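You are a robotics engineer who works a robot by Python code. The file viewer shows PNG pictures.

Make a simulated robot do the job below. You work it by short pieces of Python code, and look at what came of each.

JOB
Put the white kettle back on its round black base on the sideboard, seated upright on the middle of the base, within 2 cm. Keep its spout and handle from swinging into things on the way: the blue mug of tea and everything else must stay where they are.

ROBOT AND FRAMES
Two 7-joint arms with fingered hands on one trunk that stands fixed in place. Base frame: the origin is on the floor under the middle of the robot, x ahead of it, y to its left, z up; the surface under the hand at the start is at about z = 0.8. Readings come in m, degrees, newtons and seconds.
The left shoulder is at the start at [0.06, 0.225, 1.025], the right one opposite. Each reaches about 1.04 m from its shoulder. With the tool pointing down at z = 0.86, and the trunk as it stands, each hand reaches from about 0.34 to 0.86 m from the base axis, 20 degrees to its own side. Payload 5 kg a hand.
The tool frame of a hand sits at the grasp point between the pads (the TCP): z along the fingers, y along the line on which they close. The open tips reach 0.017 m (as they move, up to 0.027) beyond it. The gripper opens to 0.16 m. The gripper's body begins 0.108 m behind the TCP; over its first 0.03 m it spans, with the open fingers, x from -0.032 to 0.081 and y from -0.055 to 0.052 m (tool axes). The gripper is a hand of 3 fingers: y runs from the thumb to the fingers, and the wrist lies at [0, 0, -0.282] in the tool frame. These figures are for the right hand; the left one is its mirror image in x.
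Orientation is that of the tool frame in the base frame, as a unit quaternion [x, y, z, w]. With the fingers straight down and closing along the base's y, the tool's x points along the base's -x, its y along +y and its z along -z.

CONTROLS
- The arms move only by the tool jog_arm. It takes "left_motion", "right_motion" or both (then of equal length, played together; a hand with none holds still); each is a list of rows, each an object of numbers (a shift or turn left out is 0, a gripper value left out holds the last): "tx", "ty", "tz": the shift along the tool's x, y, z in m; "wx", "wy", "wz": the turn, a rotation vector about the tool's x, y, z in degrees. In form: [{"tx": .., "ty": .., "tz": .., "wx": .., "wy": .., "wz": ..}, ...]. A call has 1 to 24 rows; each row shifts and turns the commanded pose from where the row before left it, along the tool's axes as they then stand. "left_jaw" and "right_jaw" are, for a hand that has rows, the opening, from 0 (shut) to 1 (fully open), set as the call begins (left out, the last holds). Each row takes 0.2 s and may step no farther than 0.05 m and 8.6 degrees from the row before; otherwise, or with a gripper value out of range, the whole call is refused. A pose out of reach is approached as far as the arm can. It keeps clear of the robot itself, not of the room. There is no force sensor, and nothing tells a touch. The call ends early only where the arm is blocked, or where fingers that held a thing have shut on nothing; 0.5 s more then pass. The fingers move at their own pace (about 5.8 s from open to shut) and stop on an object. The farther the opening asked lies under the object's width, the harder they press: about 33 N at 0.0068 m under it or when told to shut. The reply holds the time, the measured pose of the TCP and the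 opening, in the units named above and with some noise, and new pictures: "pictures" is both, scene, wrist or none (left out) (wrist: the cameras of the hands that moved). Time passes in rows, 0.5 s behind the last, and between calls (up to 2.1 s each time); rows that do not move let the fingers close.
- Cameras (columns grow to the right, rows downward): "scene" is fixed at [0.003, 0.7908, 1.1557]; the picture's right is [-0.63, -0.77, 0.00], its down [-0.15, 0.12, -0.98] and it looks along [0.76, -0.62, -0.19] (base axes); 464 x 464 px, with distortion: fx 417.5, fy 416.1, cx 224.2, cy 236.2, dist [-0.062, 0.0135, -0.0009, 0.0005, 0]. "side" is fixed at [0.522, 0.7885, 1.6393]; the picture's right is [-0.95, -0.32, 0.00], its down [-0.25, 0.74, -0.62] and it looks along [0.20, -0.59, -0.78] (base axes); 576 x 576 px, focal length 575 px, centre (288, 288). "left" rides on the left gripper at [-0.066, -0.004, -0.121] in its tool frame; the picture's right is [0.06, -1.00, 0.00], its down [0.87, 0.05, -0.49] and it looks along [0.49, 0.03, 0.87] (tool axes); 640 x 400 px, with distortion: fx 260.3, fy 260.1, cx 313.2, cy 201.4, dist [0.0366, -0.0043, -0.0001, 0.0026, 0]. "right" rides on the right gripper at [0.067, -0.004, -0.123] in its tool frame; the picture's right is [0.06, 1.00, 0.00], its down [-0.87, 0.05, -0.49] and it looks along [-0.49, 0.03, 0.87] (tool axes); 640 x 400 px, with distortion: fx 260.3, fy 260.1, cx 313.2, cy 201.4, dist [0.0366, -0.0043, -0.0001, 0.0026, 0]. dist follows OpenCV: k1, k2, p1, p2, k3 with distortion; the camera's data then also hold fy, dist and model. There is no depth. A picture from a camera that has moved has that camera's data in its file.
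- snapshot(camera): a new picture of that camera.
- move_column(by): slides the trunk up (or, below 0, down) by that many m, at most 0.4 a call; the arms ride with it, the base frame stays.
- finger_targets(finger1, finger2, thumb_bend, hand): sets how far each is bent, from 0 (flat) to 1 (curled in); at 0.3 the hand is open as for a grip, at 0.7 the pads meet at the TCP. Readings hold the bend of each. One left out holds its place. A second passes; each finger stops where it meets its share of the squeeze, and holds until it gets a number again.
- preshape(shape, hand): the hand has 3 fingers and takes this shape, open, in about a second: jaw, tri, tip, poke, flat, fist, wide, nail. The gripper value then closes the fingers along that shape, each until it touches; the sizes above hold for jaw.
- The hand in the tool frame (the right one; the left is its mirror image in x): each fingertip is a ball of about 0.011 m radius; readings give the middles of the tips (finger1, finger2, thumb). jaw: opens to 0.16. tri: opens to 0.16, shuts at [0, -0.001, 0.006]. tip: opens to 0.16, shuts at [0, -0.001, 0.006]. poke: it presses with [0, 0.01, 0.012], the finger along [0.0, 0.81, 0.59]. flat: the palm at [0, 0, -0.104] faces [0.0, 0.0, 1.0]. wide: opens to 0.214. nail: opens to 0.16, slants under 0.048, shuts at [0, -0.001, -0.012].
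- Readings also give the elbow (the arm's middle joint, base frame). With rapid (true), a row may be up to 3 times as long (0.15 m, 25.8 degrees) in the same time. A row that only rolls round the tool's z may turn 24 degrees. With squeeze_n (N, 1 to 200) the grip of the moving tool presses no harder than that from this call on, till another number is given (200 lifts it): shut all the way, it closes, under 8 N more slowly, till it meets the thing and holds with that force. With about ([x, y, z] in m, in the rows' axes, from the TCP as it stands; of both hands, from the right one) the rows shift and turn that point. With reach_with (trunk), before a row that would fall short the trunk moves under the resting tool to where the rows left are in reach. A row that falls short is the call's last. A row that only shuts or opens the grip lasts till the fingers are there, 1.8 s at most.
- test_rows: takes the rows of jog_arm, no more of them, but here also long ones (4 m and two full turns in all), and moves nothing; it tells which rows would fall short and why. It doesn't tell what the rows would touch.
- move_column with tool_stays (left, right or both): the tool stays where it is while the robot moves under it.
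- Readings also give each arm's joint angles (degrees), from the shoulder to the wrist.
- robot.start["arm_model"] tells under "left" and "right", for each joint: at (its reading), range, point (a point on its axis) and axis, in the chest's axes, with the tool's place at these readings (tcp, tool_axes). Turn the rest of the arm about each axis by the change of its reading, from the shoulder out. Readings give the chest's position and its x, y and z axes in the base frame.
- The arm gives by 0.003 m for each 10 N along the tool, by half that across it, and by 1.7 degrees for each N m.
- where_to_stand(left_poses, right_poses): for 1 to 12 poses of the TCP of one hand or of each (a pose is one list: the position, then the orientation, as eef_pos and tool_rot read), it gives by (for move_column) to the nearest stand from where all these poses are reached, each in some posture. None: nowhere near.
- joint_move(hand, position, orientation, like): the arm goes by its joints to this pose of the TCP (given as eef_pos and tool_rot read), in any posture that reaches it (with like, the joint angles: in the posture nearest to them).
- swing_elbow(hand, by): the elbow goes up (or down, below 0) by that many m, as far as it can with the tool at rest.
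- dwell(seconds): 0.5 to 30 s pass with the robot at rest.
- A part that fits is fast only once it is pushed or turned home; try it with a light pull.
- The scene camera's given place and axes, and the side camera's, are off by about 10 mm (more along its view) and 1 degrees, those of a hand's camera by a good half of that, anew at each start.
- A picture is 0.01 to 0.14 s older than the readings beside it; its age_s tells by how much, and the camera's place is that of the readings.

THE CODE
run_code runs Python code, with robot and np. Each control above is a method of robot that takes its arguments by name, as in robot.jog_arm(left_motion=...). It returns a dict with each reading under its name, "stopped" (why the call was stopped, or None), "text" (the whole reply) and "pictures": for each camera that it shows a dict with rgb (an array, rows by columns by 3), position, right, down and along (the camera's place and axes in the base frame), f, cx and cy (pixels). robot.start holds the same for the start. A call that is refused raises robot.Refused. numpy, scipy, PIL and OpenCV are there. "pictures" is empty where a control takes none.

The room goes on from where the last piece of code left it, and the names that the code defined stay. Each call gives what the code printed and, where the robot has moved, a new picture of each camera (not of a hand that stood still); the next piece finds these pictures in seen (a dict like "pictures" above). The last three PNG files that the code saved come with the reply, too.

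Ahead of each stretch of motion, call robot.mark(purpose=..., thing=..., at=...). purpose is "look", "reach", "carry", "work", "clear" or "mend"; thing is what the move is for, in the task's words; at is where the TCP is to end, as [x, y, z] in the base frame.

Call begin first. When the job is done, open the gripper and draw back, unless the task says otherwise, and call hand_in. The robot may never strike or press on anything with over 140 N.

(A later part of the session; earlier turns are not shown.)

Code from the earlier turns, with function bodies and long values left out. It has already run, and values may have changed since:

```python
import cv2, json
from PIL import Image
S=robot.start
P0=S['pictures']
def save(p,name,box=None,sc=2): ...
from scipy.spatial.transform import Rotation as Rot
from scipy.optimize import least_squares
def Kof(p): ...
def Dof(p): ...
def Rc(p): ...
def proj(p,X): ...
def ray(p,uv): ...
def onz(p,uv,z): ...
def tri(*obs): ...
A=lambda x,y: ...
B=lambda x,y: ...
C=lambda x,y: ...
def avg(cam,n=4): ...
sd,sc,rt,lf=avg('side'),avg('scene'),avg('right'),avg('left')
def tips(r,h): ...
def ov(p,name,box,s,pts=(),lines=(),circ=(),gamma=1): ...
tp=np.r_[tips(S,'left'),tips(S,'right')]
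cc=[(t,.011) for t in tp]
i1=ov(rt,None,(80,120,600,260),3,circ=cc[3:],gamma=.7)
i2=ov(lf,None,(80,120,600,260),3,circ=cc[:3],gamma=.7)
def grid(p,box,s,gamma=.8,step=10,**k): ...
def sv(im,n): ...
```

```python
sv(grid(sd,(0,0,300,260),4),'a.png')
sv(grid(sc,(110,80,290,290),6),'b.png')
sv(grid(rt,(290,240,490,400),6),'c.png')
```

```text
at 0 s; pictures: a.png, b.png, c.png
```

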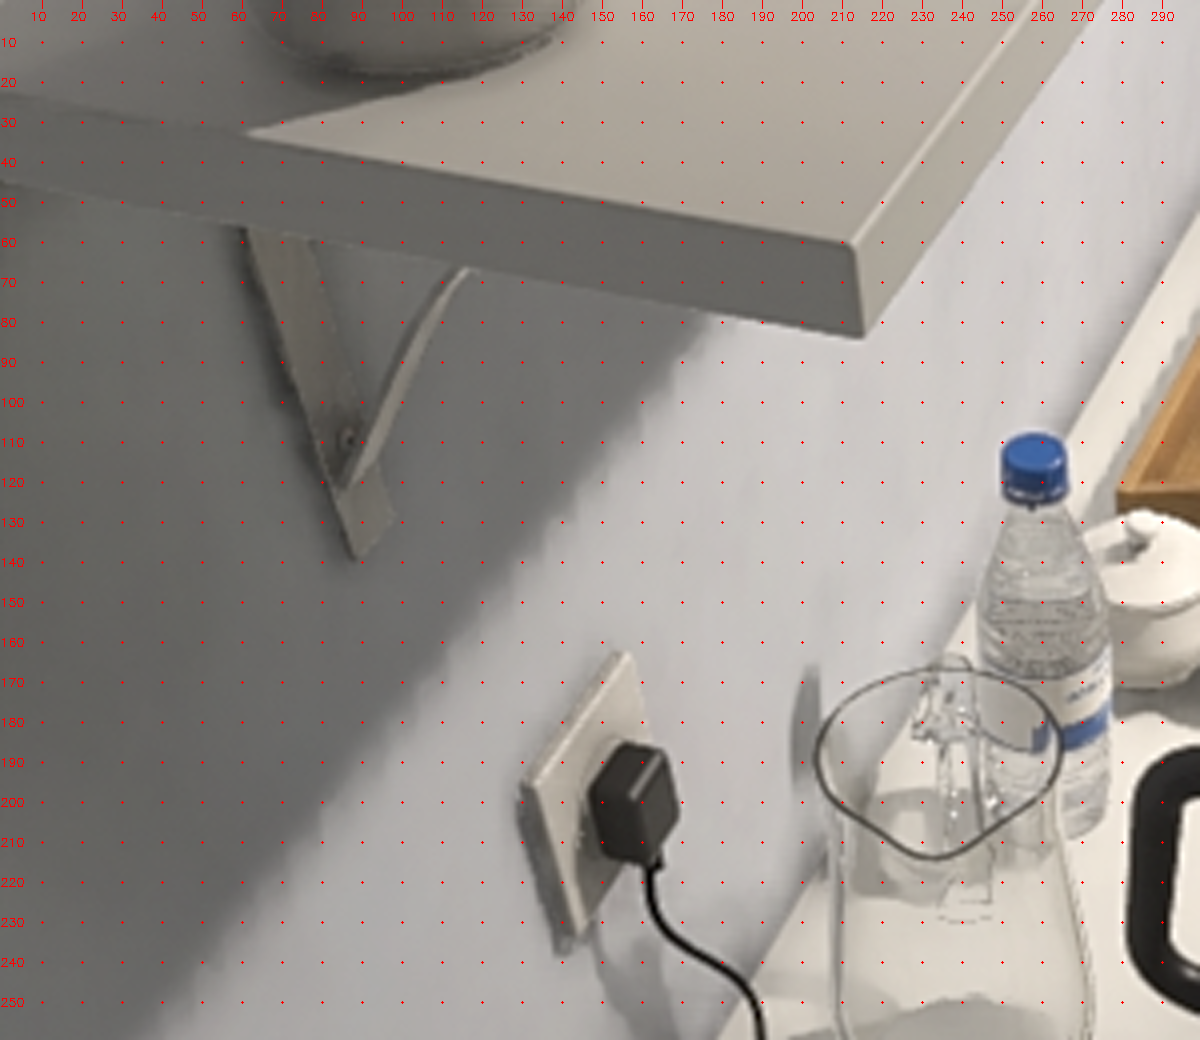

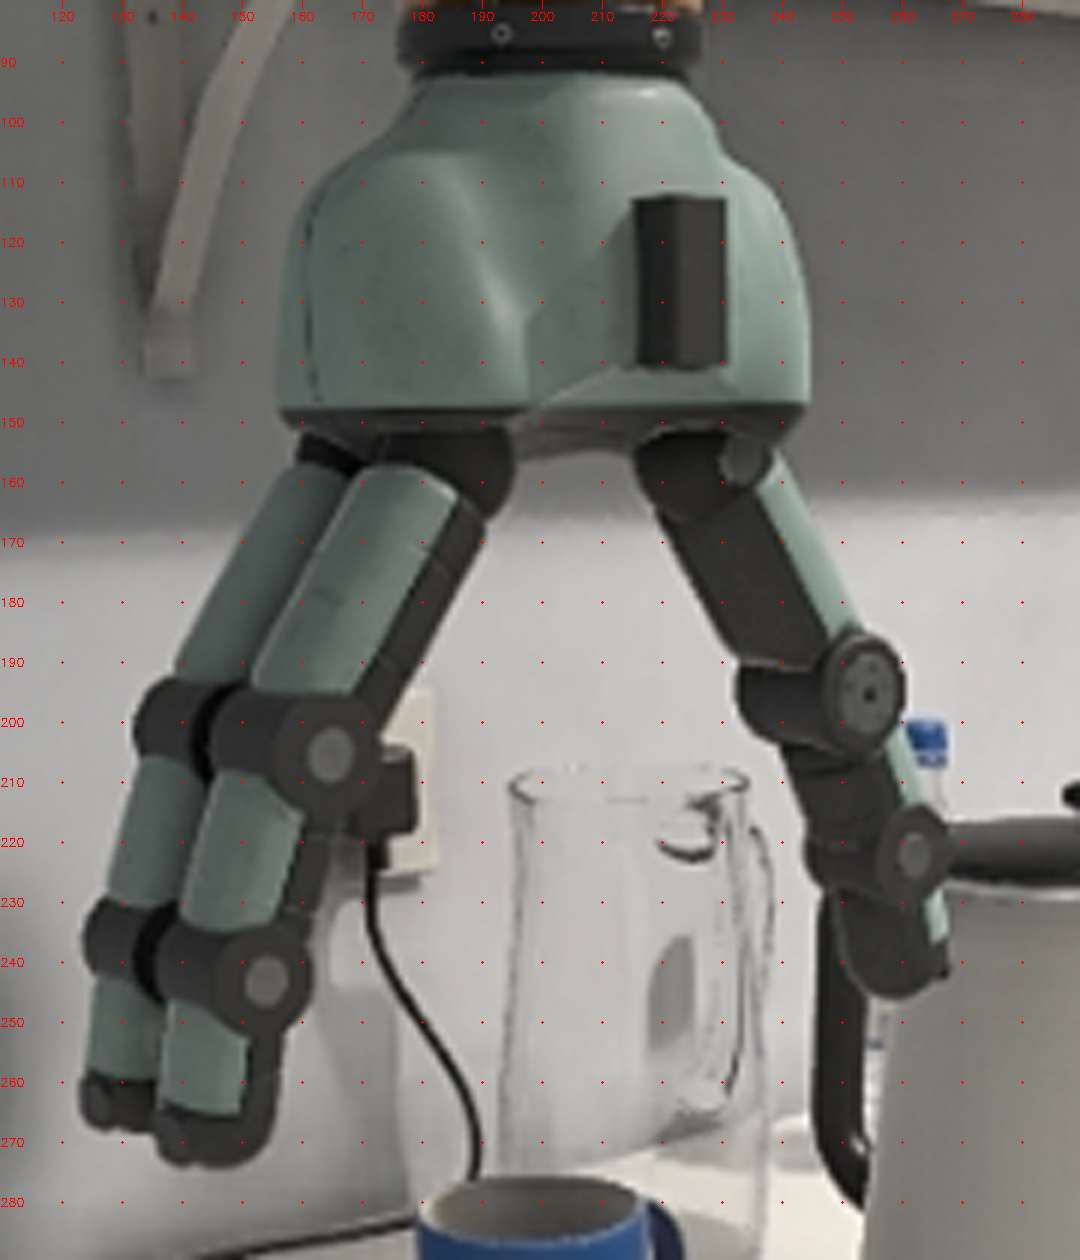

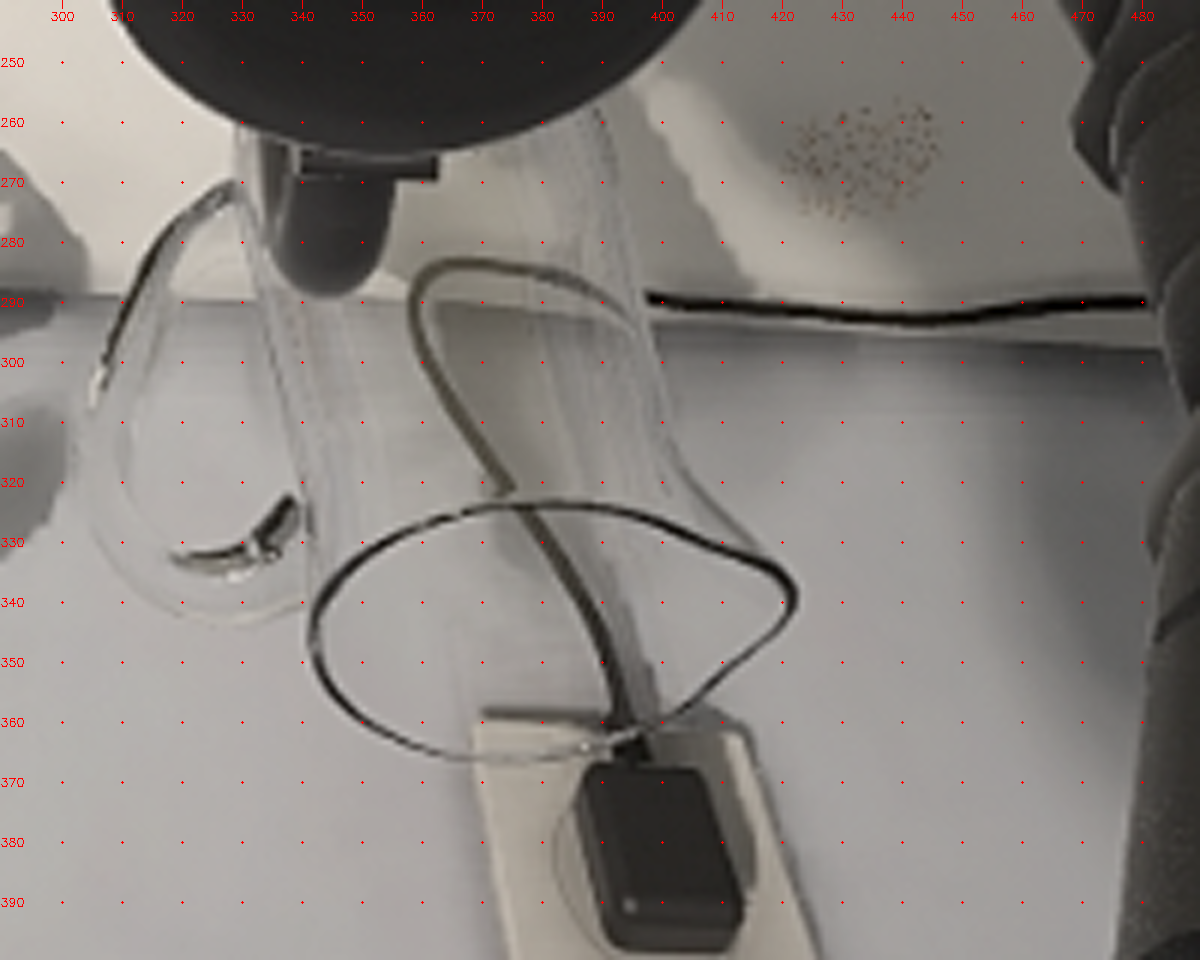

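```python
def adj(p,v):
    q=dict(p); R=Rc(p); U,_,Vt=np.linalg.svd(R); R=U@Vt
    R2=Rot.from_rotvec(v[3:6]).as_matrix()@R
    q['position']=p['position']+v[:3]@R; q['right'],q['down'],q['along']=R2; return q
F={ # name: {cam: uv}
'knob':{'sd':(370.3,185.8),'sc':(292,210.8),'rt':(364.2,227)},
'spout':{'sd':(409.7,208),'sc':(316.8,227.5),'rt':(368,152)},
'cap':{'sd':(258,112.8),'sc':(264,200),'rt':(240.5,354.5)},
'k1':{'sd':(382.7,381.3),'sc':(283,398.2),'rt':(399.3,87)},
'k2':{'sd':(408.2,279.8),'sc':(356,357),'rt':(270.3,79)},
'k3':{'sd':(427.5,202),'sc':(408.4,328),'rt':(136.2,68.3)},
'k4':{'sd':(392.8,339.3),'sc':(349.8,439.7),'rt':(281.8,71.2)},
'trayT':{'sd':(410,147.8),'sc':(385.5,264),'rt':(109.3,130)},
'trayB':{'sd':(408.3,161.8),'sc':(385,278.3),'rt':(125,117)},
'cloth':{'sd':(403.7,127.3),'rt':(57,137)},
'shelfT':{'sd':(212.5,60.7),'sc':(135.7,19.8)},
'shelfB':{'sd':(215.3,84),'sc':(136.3,31.5)},
'brk':{'sd':(88.5,139),'sc':(134.3,143)},
'sockBR':{'sd':(145.5,233.5),'rt':(411.5,361.5)},
'sockBL':{'sc':(182.7,224.3),'rt':(368.5,359.7)},
'sockTL':{'sd':(156,162.5),'sc':(181.7,194.5)},
'jugsp':{'sd':(233,213.5),'sc':(194.8,211),'rt':(421.7,338.5)},
'crumb':{'sd':(185.5,341),'sc':(148.2,301.3),'rt':(433.3,266.3)},
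'bl':{'sd':(33.3,511.2)},'fl':{'sc':(57,423.3)},'br':{'sd':(311,32.3)},
}
known=[('sc',tp[0],(132.8,259.2)),('sc',tp[1],(145.8,264)),('sc',tp[2],(258.6,238)),('sc',tp[3],(315,175.7)),('sc',tp[4],(302.4,174.8)),('sc',tp[5],(362,171.2)),
('sd',tp[0],(449.9,523.2)),('sd',tp[1],(479.3,532.5)),('sd',tp[3],(437.9,174.8)),('sd',tp[4],(415.7,170))]
edges=[('sd','f',(367.5,409)),('sd','f',(388,331.5)),('sd','f',(420,207)),('sd','f',(326,574)),('rt','f',(10,76.5)),('rt','f',(150,88.5)),('rt','f',(280,98)),('sc','f',(175,375.5)),('sc','f',(115,400.5)),
('rt','b',(300,288.7)),('rt','b',(480,297.7)),('sd','b',(265,109)),('sd','b',(180,259))]
C0={'sd':sd,'sc':sc,'rt':rt}; cn=list(C0); names=list(F)
X0=[tri(*[(C0[c],uv) for c,uv in F[n].items()])[0] if len(F[n])>1 else onz(C0[list(F[n])[0]],list(F[n].values())[0],.8) for n in names]
def unpack(x):
    cams={c:adj(C0[c],x[6*i:6*i+6]) for i,c in enumerate(cn)}
    return cams,x[18:22],dict(zip(names,x[22:].reshape(-1,3)))
def res(x):
    cams,(zt,xf,xb,sl),X=unpack(x); r=[]
    for i,c in enumerate(cn):
        k=.6 if c=='rt' else 1
        r+=list(x[6*i:6*i+3]/(k*np.array([.007,.007,.013])))+list(x[6*i+3:6*i+6]/(k*np.radians(.7)))
    for n in names:
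        for c,uv in F[n].items(): r+=list((proj(cams[c],X[n])[0]-uv)/(1.5 if n in('crumb','jugsp') else .6))
    for c,P,uv in known: r+=list((proj(cams[c],P)[0]-uv)/1.2)
    for n in ('trayB','crumb','bl','fl','br'): r.append((X[n][2]-zt)/.001)
    r.append((zt-.8)/.01)
    for n,xx in (('bl',xb),('br',xb),('fl',xf)): r.append((X[n][0]-xx-sl*X[n][1])/.001)
    r.append((X['bl'][1]-X['fl'][1]+sl*(xb-xf))/.001)
    for a,b in (('k1','k3'),('k2','k3'),('k4','k2')): r.append((X[a][0]-X[b][0]-sl*(X[a][1]-X[b][1]))/.001)
    r+=[(X['k1'][2]-X['k3'][2])/.001,(X['k2'][1]-X['k4'][1])/.001]
    for c,e,uv in edges:
        P=onz(cams[c],uv,zt); r.append((P[0]-(xf if e=='f' else xb)-sl*P[1])/.002)
    return np.array(r)
sol=least_squares(res,np.r_[np.zeros(18),.8,.53,.95,0,np.ravel(X0)],loss='soft_l1',x_scale=.01)
cams,tb,X=unpack(sol.x); CV={c:sol.x[6*i:6*i+6] for i,c in enumerate(cn)}
for c in cn: print(c,CV[c][:3],np.degrees(CV[c][3:]))
print('top',tb,sol.cost)
for n in names: print(n,X[n],[np.round(proj(cams[c],X[n])[0]-uv,1) for c,uv in F[n].items()])
for c,P,uv in known: print(c,np.round(proj(cams[c],P)[0]-uv,1))
SD,SC,RT=cams['sd'],cams['sc'],cams['rt']
```

```text
sd [ 0.0005 -0.0031  0.0104] [ 0.408  -0.6878 -0.8359]
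sc [ 0.0111 -0.0069  0.0052] [ 1.1002  0.1318 -0.6657]
rt [-0.006  -0.0013  0.0039] [-0.0134  0.0345 -0.1287]
top [0.7973 0.5275 0.9449 0.0014] 28.806733147901028
knob [0.6085 0.0894 1.0225] [array([0.2, 0.2]), array([0.1, 0. ]), array([-0.1,  0.2])]
spout [0.542  0.0874 0.9937] [array([ 0. , -0.4]), array([-0.4,  0.3]), array([ 0. , -0.1])]
cap [ 0.8451 -0.0508  1.0125] [array([0.4, 0.3]), array([-1.9,  0.1]), array([-0.3,  0.2])]
k1 [0.5149 0.208  0.6545] [array([ 0.3, -0.3]), array([0.1, 0.6]), array([0.2, 0.3])]
k2 [ 0.5141 -0.0527  0.6566] [array([-0. ,  0.1]), array([ 0.5, -0. ]), array([-0.1,  0.1])]
k3 [ 0.5138 -0.3128  0.6544] [array([-0.2, -0.1]), array([ 0.4, -0.2]), array([0.1, 0.2])]
k4 [ 0.5139 -0.053   0.4192] [array([-0.1,  0.1]), array([ 0.5, -0.1]), array([0.6, 0.4])]
trayT [ 0.5804 -0.264   0.8394] [array([-0.7, -0.1]), array([-2.2, -0.1]), array([-0.1, -1.8])]
trayB [ 0.5738 -0.2657  0.7975] [array([1. , 1.2]), array([-0.3,  0.3]), array([-0.4,  0.6])]
cloth [ 0.6082 -0.3695  0.8124] [array([-0., -0.]), array([ 0., -0.])]
shelfT [0.7093 0.3962 1.3869] [array([-0.1,  0.1]), array([ 0.1, -0.1])]
shelfB [0.7088 0.3966 1.3668] [array([ 0., -0.]), array([-0.,  0.])]
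brk [0.9482 0.2852 1.1753] [array([-0.2,  0.2]), array([ 0.5, -0.2])]
sockBR [0.9393 0.2365 0.9571] [array([-0.1, -0.3]), array([ 0.2, -0.3])]
sockBL [0.9399 0.1585 0.9575] [array([-0.2, -0.5]), array([-0.1, -0.2])]
sockTL [0.9436 0.1556 1.0372] [array([ 0., -0.]), array([-0.1,  0. ])]
jugsp [0.7983 0.2    1.0087] [array([-0.3,  0.3]), array([5.6, 1.7]), array([0.3, 0.8])]
crumb [0.857  0.3187 0.7973] [array([-0.3,  0.1]), array([ 0.5, -0.1]), array([ 0.1, -0.1])]
bl [0.9455 0.6465 0.7971] [array([-0.1, -0.1])]
fl [0.5282 0.647  0.7969] [array([-0.1, -0.2])]
br [ 0.9435 -0.7471  0.7971] [array([-0.3, -0.2])]
sc [-0.1  0.2]
sc [0.2 0.4]
sc [ 0.1 -0.6]
sc [ 0.2 -0.2]
sc [0.9 0.5]
sc [-0.5 -0.3]
sd [-1.1  0. ]
sd [ 0.4 -0.2]
sd [-0.2 -0.6]
sd [0.5 0.3]
at 0 s; pictures: none, as the robot has not moved
```

```python
ZT=tb[0]
def circ(c,r,z,n=72):
    a=np.linspace(0,2*np.pi,n+1); return np.c_[c[0]+r*np.cos(a),c[1]+r*np.sin(a),np.full(n+1,z)]
def fitc(obs,x0,z=None):
    def f(x):
        zz=x[3] if z is None else z
        return np.concatenate([np.linalg.norm(np.atleast_2d(onz(p,uv,zz))[:,:2]-x[:2],axis=1)-x[2] for p,uv in obs])
    s=least_squares(f,x0); return s.x,np.abs(s.fun).max()
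print('kbottom',fitc([(SD,[(353,307),(335,304),(320,295),(372,303.5),(385,294.5)]),(SC,[(290,317.6),(270,315.3),(310,314),(260,311.5)])],[.62,.09,.07],ZT+.001))
print('kband',fitc([(SD,[(353,302.3),(335,299.5),(320,290),(372,299.5),(385,290.5)]),(SC,[(290,312),(270,309.7),(310,308.5),(260,306)]),(RT,[(345,114.2),(320,120.5),(302,137),(370,119.5),(384,132)])],[.62,.09,.07,.81]))
print('krim',fitc([(SD,[(362,224.3),(345,221.7),(332,214),(324,201)]),(SC,[(270,227.3),(280,228.5),(290,228.7)]),(RT,[(305,225),(320,254),(355,265),(390,256),(414,220)])],[.62,.09,.06,.99]))
E=lambda x,y:((x+.5)/5-.5,360+(y+.5)/5-.5); G=lambda x,y:((x+.5)/6-.5,270+(y+.5)/6-.5)
print('base rim',fitc([(SD,[E(303,520),E(330,400),E(460,250),E(660,184),E(800,225),E(890,335),E(915,440),E(330,640),E(865,600)]),(SC,[G(68,325),G(150,250),G(280,200),G(420,184),G(540,198),G(606,240),G(250,382),G(450,345)])],[.86,.545,.09,.82]))
print('base bottom',fitc([(SC,[G(230,440),G(120,425),G(400,420),G(520,377),G(600,325)]),(SD,[E(580,797),E(750,742),E(880,605),E(928,490)])],[.86,.545,.09],ZT))
print('base inner',fitc([(SD,[E(346,520),E(375,400),E(480,285),E(660,226),E(790,262),E(380,650)]),(SC,[G(103,325),G(200,255),G(300,225),G(420,212),G(540,228)])],[.86,.545,.08,.815]))
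print('mug rim',fitc([(SD,[(268.5,331),(293,351),(318,331),(294,310.5),(275,345),(311,344)]),(SC,[B(98,560),B(190,585),B(288,555),B(195,531)])],[.67,.31,.04,.89]))
print('jug rim',fitc([(SD,[(203.7,189),(235,166.3),(265,186),(215,171.5),(255,171)]),(RT,[(342,346),(380,323.5),(375,366.5),(350,332),(352,361)]),(SC,[(234.3,210)])],[.81,.14,.045,1.01]))
print('handle', [tri((SD,a),(RT,b)) for a,b in [((289,193),(344,284))]])
def ony(p,uv,y):
    d=ray(p,uv); return p['position']+d*(y-p['position'][1])/d[1]
def onx(p,uv,x):
    d=ray(p,uv); return p['position']+d*(x-p['position'][0])/d[0]
for uv in [(321,196.5),(302,192),(293,194.5),(289,202),(286.5,232),(288,241),(294,246),(310,252)]: print(uv,ony(SD,uv,.089))
print('lever',onz(RT,[C(220,435),C(250,478),C(275,408),C(312,425)],.825))
print('hinge',onz(RT,[(340,267),(362.5,267.5)],1.0))
Rl=Rot.from_quat(S['left_tool_rot']).as_matrix(); pl=np.array(S['left_eef_pos'])
for uv in [(164.5,205.3),(154,243.3)]: print('finger joint',(onx(SC,uv,.3928-.014)-pl)@Rl)
for uv in [(233.5,156.5),(254,195),(261.8,222.3)]: print('thumb joint',(onx(SC,uv,.4078-.015)-pl)@Rl)
```

```text
kbottom (array([0.6213, 0.0903, 0.0737]), np.float64(0.0020552060205186046))
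kband (array([0.6204, 0.0888, 0.0782, 0.8141]), np.float64(0.0031345208054688045))
krim (array([0.6239, 0.0898, 0.06  , 0.9921]), np.float64(0.003618084739644825))
base rim (array([0.8585, 0.5362, 0.0881, 0.8194]), np.float64(0.004080986850606733))
base bottom (array([0.8638, 0.5366, 0.0907]), np.float64(0.004751986069770495))
base inner (array([0.858 , 0.5365, 0.0794, 0.8115]), np.float64(0.0012230639378595781))
mug rim (array([0.6686, 0.3027, 0.0376, 0.8924]), np.float64(0.0022684771131671264))
jug rim (array([0.8183, 0.1412, 0.0494, 1.0086]), np.float64(0.0017115386190173776))
handle [(array([0.742 , 0.0903, 0.9709]), [array([0.2, 0.3]), array([-0.1,  0.3])])]
(321, 196.5) [0.6871 0.089  0.9779]
(302, 192) [0.72   0.089  0.9787]
(293, 194.5) [0.7356 0.089  0.9688]
(289, 202) [0.7427 0.089  0.9496]
(286.5, 232) [0.7473 0.089  0.8741]
(288, 241) [0.7444 0.089  0.8511]
(294, 246) [0.7327 0.089  0.8413]
(310, 252) [0.7016 0.089  0.8352]
lever [[ 0.6718 -0.0244  0.825 ]
 [ 0.6926 -0.0113  0.825 ]
 [ 0.6574 -0.0006  0.825 ]
 [ 0.6646  0.0156  0.825 ]]
hinge [[0.6829 0.0758 1.    ]
 [0.6819 0.1025 1.    ]]
finger joint [ 0.0291  0.0729 -0.0589]
finger joint [ 0.029   0.0876 -0.0199]
thumb joint [ 0.0152 -0.0353 -0.107 ]
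thumb joint [ 0.0151 -0.0697 -0.0571]
thumb joint [ 0.015  -0.0841 -0.0195]
at 0 s; pictures: none, as the robot has not moved
```

```python
KC=np.array([.6225,.0895]); BC=np.array([.859,.5365])
def Rtool(az,pitch):
    a,p=np.radians([az,pitch]); z=np.array([np.cos(a)*np.cos(p),np.sin(a)*np.cos(p),-np.sin(p)]); y=np.array([-np.sin(a),np.cos(a),0]); return np.c_[np.cross(y,z),y,z]
def pose(r,h): return np.array(r[h+'_eef_pos']),Rot.from_quat(r[h+'_tool_rot']).as_matrix()
def rows(p0,R0,poses):
    out=[]
    for p,R in poses:
        t=R0.T@(p-p0); w=Rot.from_matrix(R0.T@R).as_rotvec(degrees=True)
        out.append(dict(zip(('tx','ty','tz','wx','wy','wz'),map(float,np.r_[t,w])))); p0,R0=p,R
    return out
AM=S['arm_model']
def fk(h,q,chest=np.array([0,0,1.025])):
    m=AM[h]; R=np.eye(3); t=np.zeros(3); pts=[]
    for i in range(7):
        P=np.array(m['point'][i]); a=np.array(m['axis'][i]); a/=np.linalg.norm(a)
        pts.append(R@P+t+chest)
        Ri=Rot.from_rotvec(a*np.radians(q[i]-m['at'][i])).as_matrix()
        t=t+R@(P-Ri@P); R=R@Ri
    return R@np.array(m['tcp'])+t+chest,R@np.array(m['tool_axes']).T,np.array(pts)
def ik(h,p,R,q0,w=1e-5,chest=np.array([0,0,1.025])):
    lo,hi=np.array(AM[h]['range']).T
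    def f(q):
        a,b,_=fk(h,q,chest); return np.r_[a-p,.3*Rot.from_matrix(b.T@R).as_rotvec(),w*(q-q0)]
    s=least_squares(f,np.clip(q0,lo+.1,hi-.1),bounds=(lo,hi)); return s.x,np.linalg.norm(s.fun[:6])
pl,Rl=pose(S,'left'); pr,Rr=pose(S,'right')
for a0,pit in [(40,0),(40,12),(45,12),(35,12)]:
    R0=Rtool(a0,pit); R1=Rtool(a0-68,pit); g=np.r_[KC,.93]; b=np.r_[BC,.945]
    W=[(np.array([.48,.25,1.05]),Rtool(a0*.4,50)),(g-.11*R0[:,2],R0),(g,R0),(g+[-.03,0,.14],R0),(np.array([.66,.32,1.08]),Rtool(a0-40,pit)),(b+[0,0,.08],R1),(b,R1),(b-.12*R1[:,2],R1)]
    q=np.array(S['left_joint angles']); print(a0,pit)
    for p,R in W:
        q,e=ik('left',p,R,q); print('  ',q.round(0),round(e,4),fk('left',q)[2][3].round(2),fk('left',q)[2][5].round(2))
    rr=rows(pr,Rr,[(np.array([.42,-.42,1.11]),Rr)]*len(W))
    try: print(robot.test_rows(left_motion=rows(pl,Rl,W),right_motion=rr)['text'])
    except Exception as e: print('ERR',e)
```

```text
40 0
   [  3. -12.  23. 138. -74.  45. 153.] 0.0 [0.01 0.35 1.41] [0.31 0.2  1.27]
   [ -40.   67.   16.  107. -164.  160.  172.] 0.0465 [0.35 0.03 1.23] [ 0.34 -0.2   0.95]
   [ -28.   63.   16.  104. -164.  147.  172.] 0.0677 [0.39 0.1  1.23] [ 0.44 -0.14  0.97]
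   [ -30.   46.   20.  117. -164.  146.  172.] 0.0163 [0.33 0.16 1.32] [ 0.38 -0.1   1.08]
   [  78.   88.  113.  136. -164.   69.  120.] 0.0458 [0.18 0.6  0.92] [0.38 0.37 1.11]
   [  57.   60.   51.   55. -123.  -51.  172.] 0.0 [0.28 0.56 1.1 ] [0.61 0.67 1.03]
   [  58.   67.   51.   53. -123.  -52.  166.] 0.0 [0.29 0.56 1.04] [0.61 0.67 0.95]
   [  73.   62.   54.   67. -121.  -56.  163.] 0.0 [0.19 0.6  1.07] [0.5  0.73 0.95]
left hand would fall short: row 2, 3, 4, 5, 6, 7, 8 (row 2: the arm would meet the robot's body; short by 0.212 m and 43.0 degrees; another posture of the arm reaches the last pose; with reach_with the robot looks for a place from which the rows are in reach)
left fingertips at the last pose, as now bent (base frame): [[0.801, 0.671, 0.962], [0.801, 0.671, 0.932], [0.714, 0.51, 0.946]]
right fingertips at the last pose, as now bent (base frame): [[0.405, -0.33, 1.103], [0.435, -0.33, 1.103], [0.42, -0.512, 1.105]]
40 12
   [  3. -12.  23. 138. -74.  45. 153.] 0.0 [0.01 0.35 1.41] [0.31 0.2  1.27]
   [ -29.   60.   31.  113. -164.  157.  172.] 0.0228 [0.37 0.1  1.25] [ 0.34 -0.17  1.03]
   [ -16.   59.   31.  109. -164.  143.  172.] 0.0438 [0.4  0.17 1.23] [ 0.43 -0.11  1.02]
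   [ -17.   44.   36.  117. -162.  144.  169.] 0.0 [0.34 0.21 1.32] [ 0.38 -0.09  1.13]
   [  78.   58.  101.  136. -164.   69.  152.] 0.0037 [0.17 0.6  1.12] [0.38 0.32 1.14]
   [ 38.  47.   5.  58. -90. -61. 172.] 0.0131 [0.31 0.49 1.19] [0.61 0.65 1.08]
   [ 39.  54.   5.  53. -90. -64. 171.] 0.0 [0.33 0.5  1.14] [0.62 0.67 1.  ]
   [ 49.  44.   6.  68. -87. -72. 168.] 0.0 [0.26 0.53 1.19] [0.51 0.72 1.03]
left hand would fall short: row 2, 3, 4, 5, 6, 7, 8 (row 2: the arm would meet the robot's body; short by 0.19 m and 33.0 degrees; another posture of the arm reaches the last pose; with reach_with the robot looks for a place from which the rows are in reach)
left fingertips at the last pose, as now bent (base frame): [[0.806, 0.668, 0.985], [0.8, 0.671, 0.956], [0.716, 0.509, 0.97]]
right fingertips at the last pose, as now bent (base frame): [[0.405, -0.33, 1.103], [0.435, -0.33, 1.103], [0.42, -0.512, 1.105]]
45 12
   [  2. -11.  23. 138. -76.  48. 156.] 0.0 [0.02 0.35 1.41] [0.31 0.19 1.27]
   [ -30.   62.   28.  108. -164.  159.  172.] 0.0096 [0.37 0.09 1.24] [ 0.36 -0.19  1.02]
   [ -18.   61.   28.  106. -164.  147.  172.] 0.0333 [0.4  0.16 1.23] [ 0.45 -0.12  1.01]
   [ -21.   45.   33.  113. -161.  148.  167.] 0.0 [0.34 0.19 1.31] [ 0.4  -0.11  1.13]
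   [  77.   44.   95.  136. -164.   69.  167.] 0.0118 [0.16 0.57 1.21] [0.39 0.3  1.15]
   [  44.   46.   19.   61. -103.  -49.  172.] 0.0001 [0.3  0.51 1.19] [0.61 0.64 1.08]
   [  47.   52.   21.   62. -100.  -48.  162.] 0.0 [0.3  0.52 1.15] [0.61 0.64 1.  ]
   [ 59.  41.  24.  77. -96. -55. 158.] 0.0 [0.22 0.55 1.2 ] [0.5  0.69 1.03]
left hand would fall short: row 2, 3, 4, 5, 6, 7, 8 (row 2: the arm would meet the robot's body; short by 0.197 m and 35.0 degrees; another posture of the arm reaches the last pose; with reach_with the robot looks for a place from which the rows are in reach)
left fingertips at the last pose, as now bent (base frame): [[0.794, 0.663, 0.985], [0.789, 0.665, 0.956], [0.719, 0.496, 0.97]]
right fingertips at the last pose, as now bent (base frame): [[0.405, -0.33, 1.103], [0.435, -0.33, 1.103], [0.42, -0.512, 1.105]]
35 12
   [  5. -13.  23. 138. -72.  43. 151.] 0.0 [0.01 0.34 1.41] [0.3  0.21 1.27]
   [ -26.   58.   33.  118. -164.  155.  172.] 0.035 [0.37 0.12 1.26] [ 0.32 -0.15  1.04]
   [ -14.   57.   33.  113. -164.  140.  172.] 0.0533 [0.4  0.19 1.24] [ 0.42 -0.1   1.03]
   [ -14.   42.   39.  122. -163.  141.  171.] 0.0 [0.34 0.23 1.32] [ 0.37 -0.07  1.13]
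   [  80.   64.  104.  135. -160.   64.  143.] 0.0 [0.16 0.61 1.08] [0.39 0.34 1.14]
   [ 38.  48.   6.  57. -90. -65. 172.] 0.0284 [0.32 0.49 1.18] [0.61 0.66 1.07]
   [ 40.  56.   5.  51. -90. -68. 172.] 0.0142 [0.33 0.5  1.13] [0.62 0.67 1.  ]
   [ 50.  47.   8.  61. -90. -77. 172.] 0.0116 [0.27 0.54 1.17] [0.52 0.74 1.02]
left hand would fall short: row 2, 3, 4, 5, 6, 7, 8 (row 2: the arm would meet the robot's body; short by 0.182 m and 32.0 degrees; another posture of the arm reaches the last pose; with reach_with the robot looks for a place from which the rows are in reach)
left fingertips at the last pose, as now bent (base frame): [[0.817, 0.672, 0.985], [0.812, 0.676, 0.956], [0.714, 0.521, 0.97]]
right fingertips at the last pose, as now bent (base frame): [[0.405, -0.33, 1.103], [0.435, -0.33, 1.103], [0.42, -0.512, 1.105]]
at 0 s; pictures: scene, side
```

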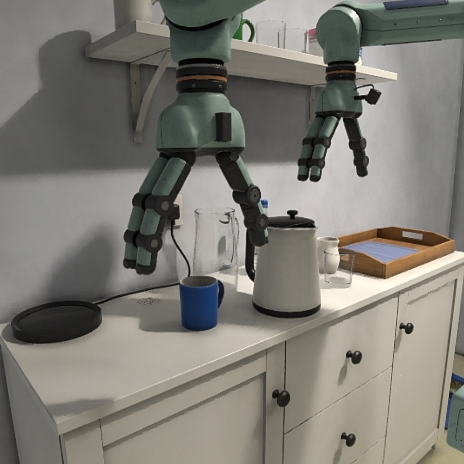

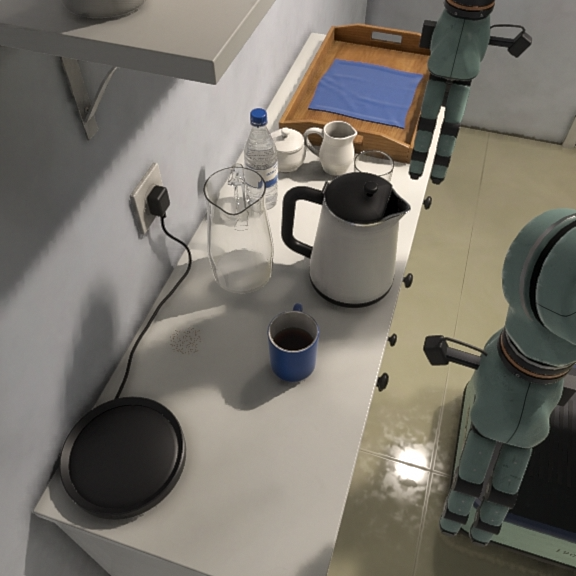

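```python
m=AM['left']; AX=np.array(m['axis']); AX/=np.linalg.norm(AX,axis=1)[:,None]; PT=np.array(m['point']); AT=np.array(m['at']); LO,HI=np.array(m['range']).T
def rv(a,t):
    K=np.array([[0,-a[2],a[1]],[a[2],0,-a[0]],[-a[1],a[0],0]]); return np.eye(3)+np.sin(t)*K+(1-np.cos(t))*K@K
TC=np.array(m['tcp']); TA=np.array(m['tool_axes']).T
def fkj(q,dz=0):
    R=np.eye(3); t=np.array([0,0,1.025+dz]); P=[];A_=[]
    for i in range(7):
        P.append(R@PT[i]+t); A_.append(R@AX[i]); Ri=rv(AX[i],np.radians(q[i]-AT[i])); t=t+R@(PT[i]-Ri@PT[i]); R=R@Ri
    p=R@TC+t; P=np.array(P);A_=np.array(A_)
    return p,R@TA,P,np.r_[np.cross(A_,p-P).T,A_.T]
def ikf(p,R,q,dz=0,n=60,lim=True):
    q=np.array(q,float)
    for _ in range(n):
        a,b,P,J=fkj(q,dz); e=np.r_[p-a,.3*Rot.from_matrix(R@b.T).as_rotvec()]; J[3:]*=.3
        if np.linalg.norm(e)<2e-4: break
        d=np.degrees(J.T@np.linalg.solve(J@J.T+1e-4*np.eye(6),e)); d*=min(1,20/np.abs(d).max()); q=q+d
        if lim: q=np.clip(q,LO,HI)
    return q,np.linalg.norm(e),P
rng=np.random.default_rng(0)
FL=np.diag([-1,-1,1.])
def sols(p,R,dz,n=60):
    out=[]
    for _ in range(n):
        q,e,P=ikf(p,R,rng.uniform(LO,HI),dz)
        if e<1e-3 and all(np.abs(q-o[0]).max()>25 for o in out): out.append((q,P[3]))
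    return sorted(out,key=lambda o:(o[0][5]>0,o[1][2]))
a0,pit=42,10
for nm,p,R in [('grasp',np.r_[KC,.93],Rtool(a0,pit)),('mid',np.array([.70,.32,1.08]),Rtool(a0-35,pit)),('place',np.r_[BC,.945],Rtool(a0-66,pit))]:
    for f in (np.eye(3),FL):
        print(nm,'camup' if f[0,0]>0 else 'camdown')
        for q,el in sols(p,R@f,0): print('   ',q.round(0),el.round(2))
```

```text
grasp camup
    [ -94.  109.  -81.  113. -164.  -25.    2.] [ 0.07 -0.18  1.03]
    [-91.  99. -74. 113. 164. -27.  31.] [ 0.09 -0.17  1.09]
    [ 95. -84. 119. 113. 133. -41.  64.] [ 0.13 -0.14  1.18]
    [ -14.   62.   30.  113.  132. -155.  124.] [0.41 0.17 1.21]
    [114. -64. 147. 113. 118. -77.  88.] [ 0.23 -0.04  1.28]
    [-52.  58. -16. 113. 117. -96.  95.] [0.29 0.03 1.29]
    [-95. 118. -88. 113.  29.  30. 145.] [ 0.07 -0.17  0.97]
    [-94. 108. -80. 113.   0.  25. 172.] [ 0.07 -0.18  1.03]
    [  95.  -84.  119.  113.  -69.   41. -138.] [ 0.13 -0.14  1.18]
    [ -21.   60.   21.  113. -162.  139. -172.] [0.39 0.15 1.24]
    [ -73.   69.  -43.  113.  -95.   64. -133.] [ 0.2  -0.08  1.26]
grasp camdown
    [ -95.  118.  -88.  113. -135.  -30.  160.] [ 0.07 -0.17  0.97]
    [ -91.   99.  -74.  113.  164.  -27. -149.] [ 0.09 -0.17  1.09]
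    [  97.  -81.  122.  113.  129.  -45. -112.] [ 0.14 -0.13  1.2 ]
    [ -12.   64.   33.  113.  138. -164.  -49.] [0.42 0.18 1.2 ]
    [-73.  69. -43. 113. 120. -65. -98.] [ 0.2  -0.07  1.26]
    [114. -64. 147. 113. 118. -77. -92.] [ 0.23 -0.04  1.28]
    [-53.  59. -18. 113. 117. -93. -86.] [0.29 0.02 1.29]
    [-95. 118. -88. 113.  29.  30. -35.] [ 0.07 -0.17  0.97]
    [-91.  97. -72. 113. -36.  28.  23.] [ 0.09 -0.17  1.1 ]
    [-80.  76. -52. 113. -83.  53.  46.] [ 0.16 -0.11  1.23]
    [101. -75. 129. 113. -85.  54.  47.] [ 0.17 -0.11  1.23]
    [ -21.   59.   21.  113. -162.  139.    8.] [0.39 0.15 1.24]
    [ -47.   57.  -10.  113. -127.  102.   34.] [0.31 0.05 1.29]
mid camup
    [  42.  118.  137.  131.   50. -118.  -32.] [0.35 0.38 0.79]
    [  61.   89.  110.  131.   55. -102.   -4.] [0.29 0.55 0.93]
    [-117.  -84.  -73.  131.   55.  -98.    0.] [0.27 0.56 0.96]
    [ 124.  -84.   73.  131.   -4.  -82. -164.] [ 0.31 -0.05  1.18]
    [ -58.   78. -104.  131.   -5.  -78. -172.] [ 0.3  -0.04  1.22]
    [ 63.  30.  72. 131.  40. -65.  47.] [0.19 0.5  1.29]
    [-119.  -29. -110.  131.   39.  -64.   49.] [0.19 0.5  1.29]
    [-61.  60. -94. 131.  -5. -67. 164.] [0.26 0.03 1.31]
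    [ 28.  14.  28. 131.  28. -57.  71.] [0.19 0.4  1.37]
    [120. -42.  97. 131.  -0. -59. 138.] [0.23 0.12 1.38]
    [-22.  14. -29. 131.  19. -55.  89.] [0.19 0.32 1.39]
    [-46.  21. -57. 131.  12. -54. 104.] [0.2  0.26 1.4 ]
    [ -42.  111. -128.  131.  125.  101.   -8.] [ 0.37 -0.04  0.99]
    [-61.  54. -91. 131. 141.  64. -60.] [0.25 0.06 1.34]
    [124. -30. 108. 131. 156.  56. -91.] [0.21 0.2  1.4 ]
mid camdown
    [  45.  115.  133.  131.   52. -117.  151.] [0.35 0.4  0.8 ]
    [  66.   74.  102.  131.   54.  -92. -172.] [0.25 0.58 1.02]
    [-114.  -74.  -78.  131.   54.  -92. -172.] [0.25 0.58 1.02]
    [  48.   19.   51.  131.   32.  -59. -118.] [0.19 0.44 1.34]
    [119. -50.  92. 131.  -3. -63. -30.] [0.24 0.08 1.35]
    [   6.   13.    2.  131.   24.  -56. -101.] [0.19 0.37 1.38]
    [-33.  16. -41. 131.  17. -54. -86.] [0.19 0.3  1.4 ]
    [126. -28. 111. 131.   7. -55. -65.] [0.21 0.21 1.4 ]
    [ 55. 101. 119. 131. 164. 109. -85.] [0.31 0.49 0.86]
    [ -42.  111. -128.  131.  125.  101.  172.] [ 0.37 -0.04  0.99]
    [124. -84.  73. 131. 129.  82. 149.] [ 0.31 -0.05  1.18]
    [129. -25. 116. 131. 160.  55.  81.] [0.2  0.23 1.4 ]
place camup
    [  52.  104.  147.   60.  100.  -74. -120.] [0.32 0.48 0.86]
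    [  63.   91.  113.   60.  126.  -51. -130.] [0.27 0.55 0.92]
    [  17.  100. -134.   60.   54. -113. -131.] [0.43 0.34 0.93]
    [   8.   78.  -88.   60.    5. -109. -160.] [0.44 0.34 1.07]
    [  59.   61.   51.   60. -135.  -38.  172.] [0.27 0.56 1.09]
    [-127.  -56. -144.   60. -115.  -44.  165.] [0.29 0.54 1.12]
    [ 45.  53.  16.  60. -93. -54. 161.] [0.31 0.52 1.14]
    [ 20.  57. -37.  60. -47. -82. 171.] [0.38 0.43 1.16]
    [  52.  104.  147.   60. -122.   74.   18.] [0.32 0.48 0.86]
    [-115.  -78.  -93.   60.  -40.   37.   11.] [0.26 0.57 0.99]
    [  9.  84. -99.  60. 125. 113. -45.] [0.45 0.33 1.04]
    [64. 68. 69. 60. -5. 34. -9.] [0.26 0.57 1.04]
    [ 53.  56.  36.  60.  43.  44. -38.] [0.29 0.54 1.12]
    [-128.  -56. -146.   60.   44.   45.  -39.] [0.29 0.54 1.12]
    [ 19.  57. -40.  60.  88.  83. -56.] [0.39 0.42 1.16]
    [ 33.  52.  -8.  60.  72.  66. -53.] [0.34 0.48 1.16]
place camdown
    [ 52. 104. 147.  60. 100. -74.  60.] [0.32 0.48 0.86]
    [  18.  101. -137.   60.   56. -113.   51.] [0.43 0.35 0.93]
    [ 65.  82.  96.  60. 146. -41.  38.] [0.26 0.57 0.96]
    [   9.   83.  -97.   60.   17. -112.   27.] [0.45 0.33 1.04]
    [  10.   69.  -71.   60.  -13. -101.    8.] [0.43 0.37 1.11]
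    [-127.  -56. -145.   60. -114.  -45.  -15.] [0.29 0.54 1.12]
    [ 41.  52.   9.  60. -87. -57. -19.] [0.32 0.51 1.15]
    [  57.  101.  135.   60. -109.   67. -159.] [0.3  0.51 0.87]
    [  66.   78.   89.   60.  -43.   38. -168.] [0.26 0.57 0.98]
    [-115.  -76.  -95.   60.  -34.   36. -172.] [0.26 0.58 1.  ]
    [  10.   88. -108.   60.  133.  115.  139.] [0.45 0.33 1.01]
    [-117.  -68. -112.   60.   -3.   35.  170.] [0.26 0.57 1.04]
    [ 58.  60.  49.  60.  27.  39. 151.] [0.28 0.56 1.09]
    [  9.  74. -80.  60. 110. 105. 128.] [0.44 0.35 1.09]
    [-128.  -56. -147.   60.   45.   46.  140.] [0.29 0.54 1.12]
    [ 46.  53.  20.  60.  56.  52. 134.] [0.31 0.52 1.14]
at 0 s; pictures: none, as the robot has not moved
```

```python
a0,pit=45,0; R0=Rtool(a0,pit); R1=Rtool(a0-66,pit); g=np.r_[KC,.925]; b=np.r_[BC,.94]
for nm,p,R in [('pre',g-.12*R0[:,2]+[0,0,.10],R0),('pre2',g-.10*R0[:,2],R0),('grasp',g,R0),('hover',b+[0,0,.1],R1),('place',b,R1),('back',b-.12*R1[:,2]+[0,0,.02],R1)]:
    print(nm)
    for q,el in sols(p,R,0,80):
        if q[5]<0 and q[1]>0: print('   ',q.round(0),el.round(2))
qs=np.array(S['left_joint angles'])
for p,R,qq in [(g-.12*R0[:,2]+[0,0,.12],R0,[-45,45,0,115,118,-110,100]),(np.array([.55,.2,1.1]),Rtool(20,10),[-20,20,0,135,70,-80,90])]:
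    qe,e,P=ikf(p,R,qq); print('end',qe.round(0),e)
    for s in np.linspace(0,1,11):
        a,Rr_,P,J=fkj(qs+(qe-qs)*s); print(round(s,1),a.round(3),Rr_[:,2].round(2),P[5].round(2),P[3].round(2))
```

```text
pre
    [-108.  118.  -91.  109. -150.  -51.   -1.] [-0.01 -0.17  0.97]
    [-91.  71. -47. 109. 143. -80.  72.] [ 0.08 -0.11  1.26]
    [ -42.   58.   17.  109.  161. -164.  135.] [0.32 0.05 1.28]
    [ -55.   57.    0.  109.  144. -134.  110.] [0.27 0.02 1.3 ]
pre2
    [-99. 100. -63. 108. 164. -53.  51.] [ 0.03 -0.17  1.08]
    [ -37.   69.   15.  108.  156. -163.  143.] [0.37 0.03 1.21]
    [-77.  75. -32. 108. 137. -90.  91.] [ 0.17 -0.11  1.22]
    [ -56.   68.   -7.  108.  137. -121.  112.] [ 0.28 -0.04  1.24]
grasp
    [-91. 108. -73. 109. 164. -36.  42.] [ 0.09 -0.18  1.03]
    [-84.  92. -59. 109. 137. -52.  71.] [ 0.14 -0.16  1.13]
    [ -31.   65.    8.  109.  130. -141.  122.] [0.38 0.08 1.22]
hover
    [  52.  103.  147.   66.  100.  -65. -119.] [0.32 0.49 0.87]
    [  19.  103. -147.   66.   67. -106. -123.] [0.43 0.35 0.92]
    [  63.   90.  117.   66.  124.  -43. -129.] [0.27 0.55 0.92]
    [  67.   76.   92.   66.  164.  -29. -156.] [0.25 0.58 1.  ]
    [   5.   83. -105.   66.   31. -115. -145.] [0.45 0.31 1.05]
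    [  65.   64.   71.   66. -147.  -29.  172.] [0.25 0.58 1.07]
    [  58.   53.   46.   66. -107.  -40.  155.] [0.26 0.55 1.14]
    [   5.   65.  -73.   66.   -4. -104. -170.] [0.42 0.35 1.15]
    [ 40.  46.   8.  66. -72. -61. 155.] [0.31 0.5  1.19]
    [ 14.  52. -43.  66. -33. -88. 172.] [0.38 0.4  1.2 ]
place
    [  62.  103.  126.   64.  118.  -49. -136.] [0.28 0.51 0.85]
    [  12.  101. -121.   64.   54. -111. -141.] [0.44 0.32 0.93]
    [  65.   71.   66.   64. -137.  -32.  158.] [0.25 0.58 1.02]
    [   9.   75.  -73.   64.    6. -107. -172.] [0.44 0.35 1.08]
    [ 48.  56.  20.  64. -78. -58. 146.] [0.31 0.53 1.12]
    [ 15.  64. -50.  64. -18. -96. 172.] [0.41 0.4  1.12]
    [ 34.  55.  -7.  64. -55. -73. 152.] [0.35 0.48 1.14]
back
    [  66.  114.  147.   81.  108.  -72. -119.] [0.23 0.5  0.79]
    [  81.   97.  114.   81.  131.  -44. -135.] [0.16 0.58 0.86]
    [  11.   94. -110.   81.   64. -145. -124.] [0.45 0.33 0.97]
    [  78.   57.   57.   81. -110.  -43.  145.] [0.17 0.61 1.1 ]
    [  12.   63.  -67.   81.    2. -125. -172.] [0.41 0.39 1.15]
    [  19.   54.  -50.   81.  -20. -111.  172.] [0.37 0.43 1.18]
    [ 49.  44.   4.  81. -63. -76. 148.] [0.26 0.53 1.19]
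end [ -60.   55.   -6.  109.  141. -126.  103.] 6.165751845540012e-07
0.0 [0.407 0.478 1.044] [ 0.  0. -1.] [0.41 0.48 1.33] [0.08 0.37 1.4 ]
0.1 [0.53  0.386 1.031] [ 0.26 -0.14 -0.95] [0.46 0.43 1.3 ] [0.12 0.37 1.4 ]
0.2 [0.631 0.283 1.042] [ 0.49 -0.28 -0.83] [0.49 0.36 1.28] [0.16 0.36 1.39]
0.3 [0.707 0.192 1.064] [ 0.66 -0.35 -0.67] [0.52 0.29 1.25] [0.2  0.34 1.39]
0.4 [0.758 0.123 1.08 ] [ 0.79 -0.31 -0.52] [0.53 0.21 1.23] [0.23 0.31 1.38]
0.5 [0.782 0.077 1.08 ] [ 0.88 -0.19 -0.43] [0.53 0.13 1.2 ] [0.26 0.27 1.37]
0.6 [0.777 0.051 1.065] [ 0.92 -0.   -0.39] [0.52 0.05 1.18] [0.27 0.23 1.37]
0.7 [0.743 0.039 1.044] [ 0.9   0.22 -0.37] [ 0.49 -0.02  1.15] [0.28 0.17 1.36]
0.8 [0.685 0.033 1.029] [ 0.84  0.44 -0.31] [ 0.45 -0.09  1.12] [0.28 0.12 1.35]
0.9 [0.612 0.024 1.029] [ 0.77  0.61 -0.19] [ 0.4  -0.15  1.08] [0.26 0.06 1.33]
1.0 [0.538 0.005 1.045] [ 0.71  0.71 -0.  ] [ 0.34 -0.19  1.05] [0.24 0.01 1.32]
end [-31.  10.   3. 147.  86. -91.  79.] 0.009333281885001866
0.0 [0.407 0.478 1.044] [ 0.  0. -1.] [0.41 0.48 1.33] [0.08 0.37 1.4 ]
0.1 [0.481 0.411 1.03 ] [ 0.21 -0.09 -0.97] [0.42 0.43 1.3 ] [0.09 0.37 1.4 ]
0.2 [0.542 0.337 1.031] [ 0.39 -0.19 -0.9 ] [0.43 0.39 1.28] [0.1  0.37 1.4 ]
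0.3 [0.59  0.269 1.044] [ 0.55 -0.27 -0.79] [0.43 0.34 1.27] [0.11 0.37 1.4 ]
0.4 [0.623 0.214 1.061] [ 0.69 -0.3  -0.66] [0.43 0.3  1.25] [0.11 0.36 1.4 ]
0.5 [0.642 0.177 1.078] [ 0.79 -0.28 -0.54] [0.42 0.26 1.23] [0.12 0.35 1.4 ]
0.6 [0.648 0.158 1.089] [ 0.87 -0.21 -0.44] [0.4  0.22 1.21] [0.13 0.35 1.4 ]
0.7 [0.642 0.155 1.094] [ 0.92 -0.09 -0.37] [0.38 0.18 1.2 ] [0.14 0.34 1.4 ]
0.8 [0.622 0.164 1.095] [ 0.95  0.06 -0.31] [0.35 0.15 1.18] [0.14 0.33 1.41]
0.9 [0.592 0.181 1.098] [ 0.95  0.21 -0.25] [0.33 0.12 1.17] [0.15 0.32 1.41]
1.0 [0.555 0.199 1.106] [ 0.93  0.34 -0.16] [0.29 0.1  1.15] [0.15 0.3  1.41]
at 0 s; pictures: none, as the robot has not moved
```

```python
import time
HP=np.array([[sx*.015,y,z] for sx in(-1,1) for y,z in[(.091,.006),(.087,-.02),(.072,-.058),(.053,-.083)]]+[[0,-y,z] for y,z in[(.092,.005),(.085,-.02),(.07,-.058),(.053,-.083)]]+[[sx*.022,sy*.04,-.12] for sx in(-1,1) for sy in(-1,1)])
CYL=[(KC,.078,1.025),(np.array([.555,.088]),.02,1.0),(np.array([.73,.089]),.03,.99),(np.array([.818,.141]),.065,1.01),(np.array([.6686,.3027]),.04,.895),(np.array([.63,-.16]),.045,.9)]
def clear(Xs,cyl=CYL):
    d=[]
    for c,r,zt in cyl:
        a=np.linalg.norm(Xs[:,:2]-c,axis=1)-r; h=Xs[:,2]-zt
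        d.append(np.hypot(np.maximum(a,0),np.maximum(h,0))+np.minimum(np.maximum(a,h),0))
    return np.min(d,0)-.014
pre=g-.115*R0[:,2]+[0,0,.005]
qe,e,_=ikf(pre,R0,[-55,68,-5,108,138,-122,112]); print(qe,e)
from scipy.interpolate import CubicSpline
NK=6; ss=np.linspace(0,1,25)
def qpath(x,s=ss): return CubicSpline(np.linspace(0,1,NK+2),np.r_[[qs],x.reshape(NK,7),[qe]])(s)
def cost(x):
    Q=qpath(x); F_=[fkj(q) for q in Q]; Pp=np.array([f[0] for f in F_]); r=[]
    r+=list(np.ravel(np.diff(Q,axis=0))*.004)+list(np.ravel(np.diff(Q,2,axis=0))*.01)
    r+=list(np.ravel(np.diff(Pp,axis=0))*4)+list(np.ravel(np.diff(Pp,2,axis=0))*10)
    Rs=np.array([f[1] for f in F_]); r+=list(np.ravel(np.diff(Rs,axis=0))*.7)
    for i,(f,q) in enumerate(zip(F_,Q)):
        r.append(10*max(0,(.055 if i<20 else .035)-clear(f[0]+HP@f[1].T).min())); r.append(.03*max(0,q[3]-138)); r.append(5*max(0,.31-f[2][5][0]))
    return np.array(r)
t=time.time()
x0=np.array([qs+(qe-qs)*s for s in np.linspace(0,1,NK+2)[1:-1]]); x0[:,1]-=15; x0[:,3]+=20
o=least_squares(cost,x0.ravel(),max_nfev=40); print(time.time()-t,o.cost)
Q=qpath(o.x)
for q in Q:
    a,R,P,J=fkj(q); print(q.round(0),a.round(3),R[:,2].round(2),'ytilt',R[2,1].round(2),P[5].round(2),P[3].round(2),clear(a+HP@R.T).min().round(3))
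```

```text
[ -56.8285   67.8929   -5.9569  107.3407  139.6123 -123.1124  112.5969] 4.7335995745870455e-07
6.503787517547607 0.308555092083618
[ 17.  -3.  -4. 105. -45.  85.  49.] [0.407 0.478 1.044] [ 0.  0. -1.] ytilt 0.0 [0.41 0.48 1.33] [0.08 0.37 1.4 ] 0.261
[ 17.  -5.  -3. 107. -37.  79.  51.] [0.426 0.453 1.043] [ 0.1  -0.06 -0.99] ytilt -0.06 [0.4  0.47 1.32] [0.07 0.37 1.4 ] 0.243
[ 17.  -6.  -3. 110. -30.  72.  52.] [0.443 0.428 1.043] [ 0.2  -0.12 -0.97] ytilt -0.12 [0.39 0.46 1.32] [0.06 0.36 1.4 ] 0.214
[ 17.  -7.  -3. 113. -22.  64.  52.] [0.46  0.403 1.042] [ 0.29 -0.17 -0.94] ytilt -0.17 [0.38 0.45 1.31] [0.05 0.36 1.4 ] 0.185
[ 16.  -8.  -3. 116. -14.  57.  52.] [0.478 0.378 1.042] [ 0.37 -0.22 -0.9 ] ytilt -0.23 [0.37 0.44 1.3 ] [0.04 0.36 1.4 ] 0.156
[ 15.  -9.  -3. 120.  -5.  49.  52.] [0.495 0.352 1.043] [ 0.46 -0.26 -0.85] ytilt -0.27 [0.37 0.43 1.28] [0.04 0.36 1.4 ] 0.129
[ 13.  -9.  -3. 124.   4.  40.  50.] [0.512 0.326 1.046] [ 0.54 -0.29 -0.79] ytilt -0.31 [0.36 0.41 1.27] [0.03 0.36 1.4 ] 0.104
[  9.  -9.  -4. 127.  14.  32.  48.] [0.527 0.3   1.051] [ 0.61 -0.31 -0.73] ytilt -0.33 [0.35 0.39 1.26] [0.03 0.36 1.4 ] 0.081
[  5. -10.  -4. 131.  24.  22.  45.] [0.54  0.274 1.056] [ 0.68 -0.31 -0.67] ytilt -0.35 [0.35 0.36 1.24] [0.03 0.36 1.4 ] 0.065
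[  0.  -9.  -5. 134.  35.  13.  42.] [0.551 0.249 1.061] [ 0.73 -0.29 -0.62] ytilt -0.34 [0.34 0.33 1.24] [0.03 0.37 1.4 ] 0.056
[ -6.  -9.  -5. 137.  46.   2.  40.] [0.559 0.226 1.066] [ 0.78 -0.25 -0.58] ytilt -0.33 [0.34 0.3  1.23] [0.04 0.37 1.4 ] 0.054
[-14.  -7.  -6. 138.  56. -10.  40.] [0.566 0.203 1.071] [ 0.81 -0.2  -0.55] ytilt -0.3 [0.34 0.26 1.23] [0.05 0.37 1.4 ] 0.058
[-22.  -5.  -6. 139.  67. -22.  41.] [0.569 0.181 1.077] [ 0.84 -0.13 -0.53] ytilt -0.27 [0.33 0.22 1.23] [0.06 0.37 1.4 ] 0.06
[-30.  -3.  -6. 139.  76. -34.  43.] [0.568 0.159 1.083] [ 0.86 -0.06 -0.51] ytilt -0.23 [0.33 0.18 1.23] [0.08 0.36 1.41] 0.062
[-38.   1.  -7. 139.  85. -46.  47.] [0.564 0.139 1.087] [ 0.87  0.02 -0.5 ] ytilt -0.18 [0.32 0.13 1.23] [0.1  0.34 1.41] 0.063
[-44.   5.  -7. 138.  92. -57.  52.] [0.558 0.12  1.09 ] [ 0.87  0.11 -0.48] ytilt -0.14 [0.31 0.09 1.22] [0.11 0.32 1.41] 0.061
[-50.  10.  -7. 136.  99. -67.  58.] [0.553 0.102 1.092] [ 0.88  0.19 -0.44] ytilt -0.1 [0.31 0.05 1.22] [0.13 0.29 1.42] 0.057
[-54.  15.  -7. 134. 105. -76.  64.] [0.547 0.085 1.089] [ 0.87  0.27 -0.4 ] ytilt -0.06 [0.3  0.01 1.2 ] [0.15 0.25 1.42] 0.055
[-57.  22.  -7. 132. 110. -84.  71.] [0.543 0.07  1.081] [ 0.87  0.35 -0.36] ytilt -0.03 [ 0.3  -0.03  1.18] [0.16 0.2  1.41] 0.05
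[-58.  29.  -7. 129. 115. -92.  78.] [0.539 0.055 1.067] [ 0.85  0.42 -0.3 ] ytilt -0.01 [ 0.3  -0.06  1.15] [0.18 0.16 1.4 ] 0.045
[-59.  36.  -6. 126. 120. -99.  85.] [0.538 0.042 1.047] [ 0.84  0.49 -0.25] ytilt 0.01 [ 0.3  -0.1   1.12] [0.2  0.11 1.39] 0.04
[ -59.   44.   -6.  123.  124. -105.   92.] [0.537 0.032 1.022] [ 0.81  0.55 -0.19] ytilt 0.02 [ 0.31 -0.12  1.07] [0.22 0.07 1.36] 0.036
[ -59.   52.   -6.  119.  129. -111.   99.] [0.538 0.022 0.993] [ 0.78  0.61 -0.13] ytilt 0.03 [ 0.32 -0.15  1.03] [0.24 0.03 1.33] 0.034
[ -58.   60.   -6.  113.  134. -117.  106.] [0.54  0.015 0.961] [ 0.75  0.66 -0.07] ytilt 0.02 [ 0.33 -0.17  0.98] [ 0.26 -0.01  1.29] 0.036
[ -57.   68.   -6.  107.  140. -123.  113.] [0.541 0.008 0.93 ] [ 0.71  0.71 -0.  ] ytilt -0.0 [ 0.34 -0.19  0.93] [ 0.27 -0.04  1.24] 0.041
at 0 s; pictures: none, as the robot has not moved
```

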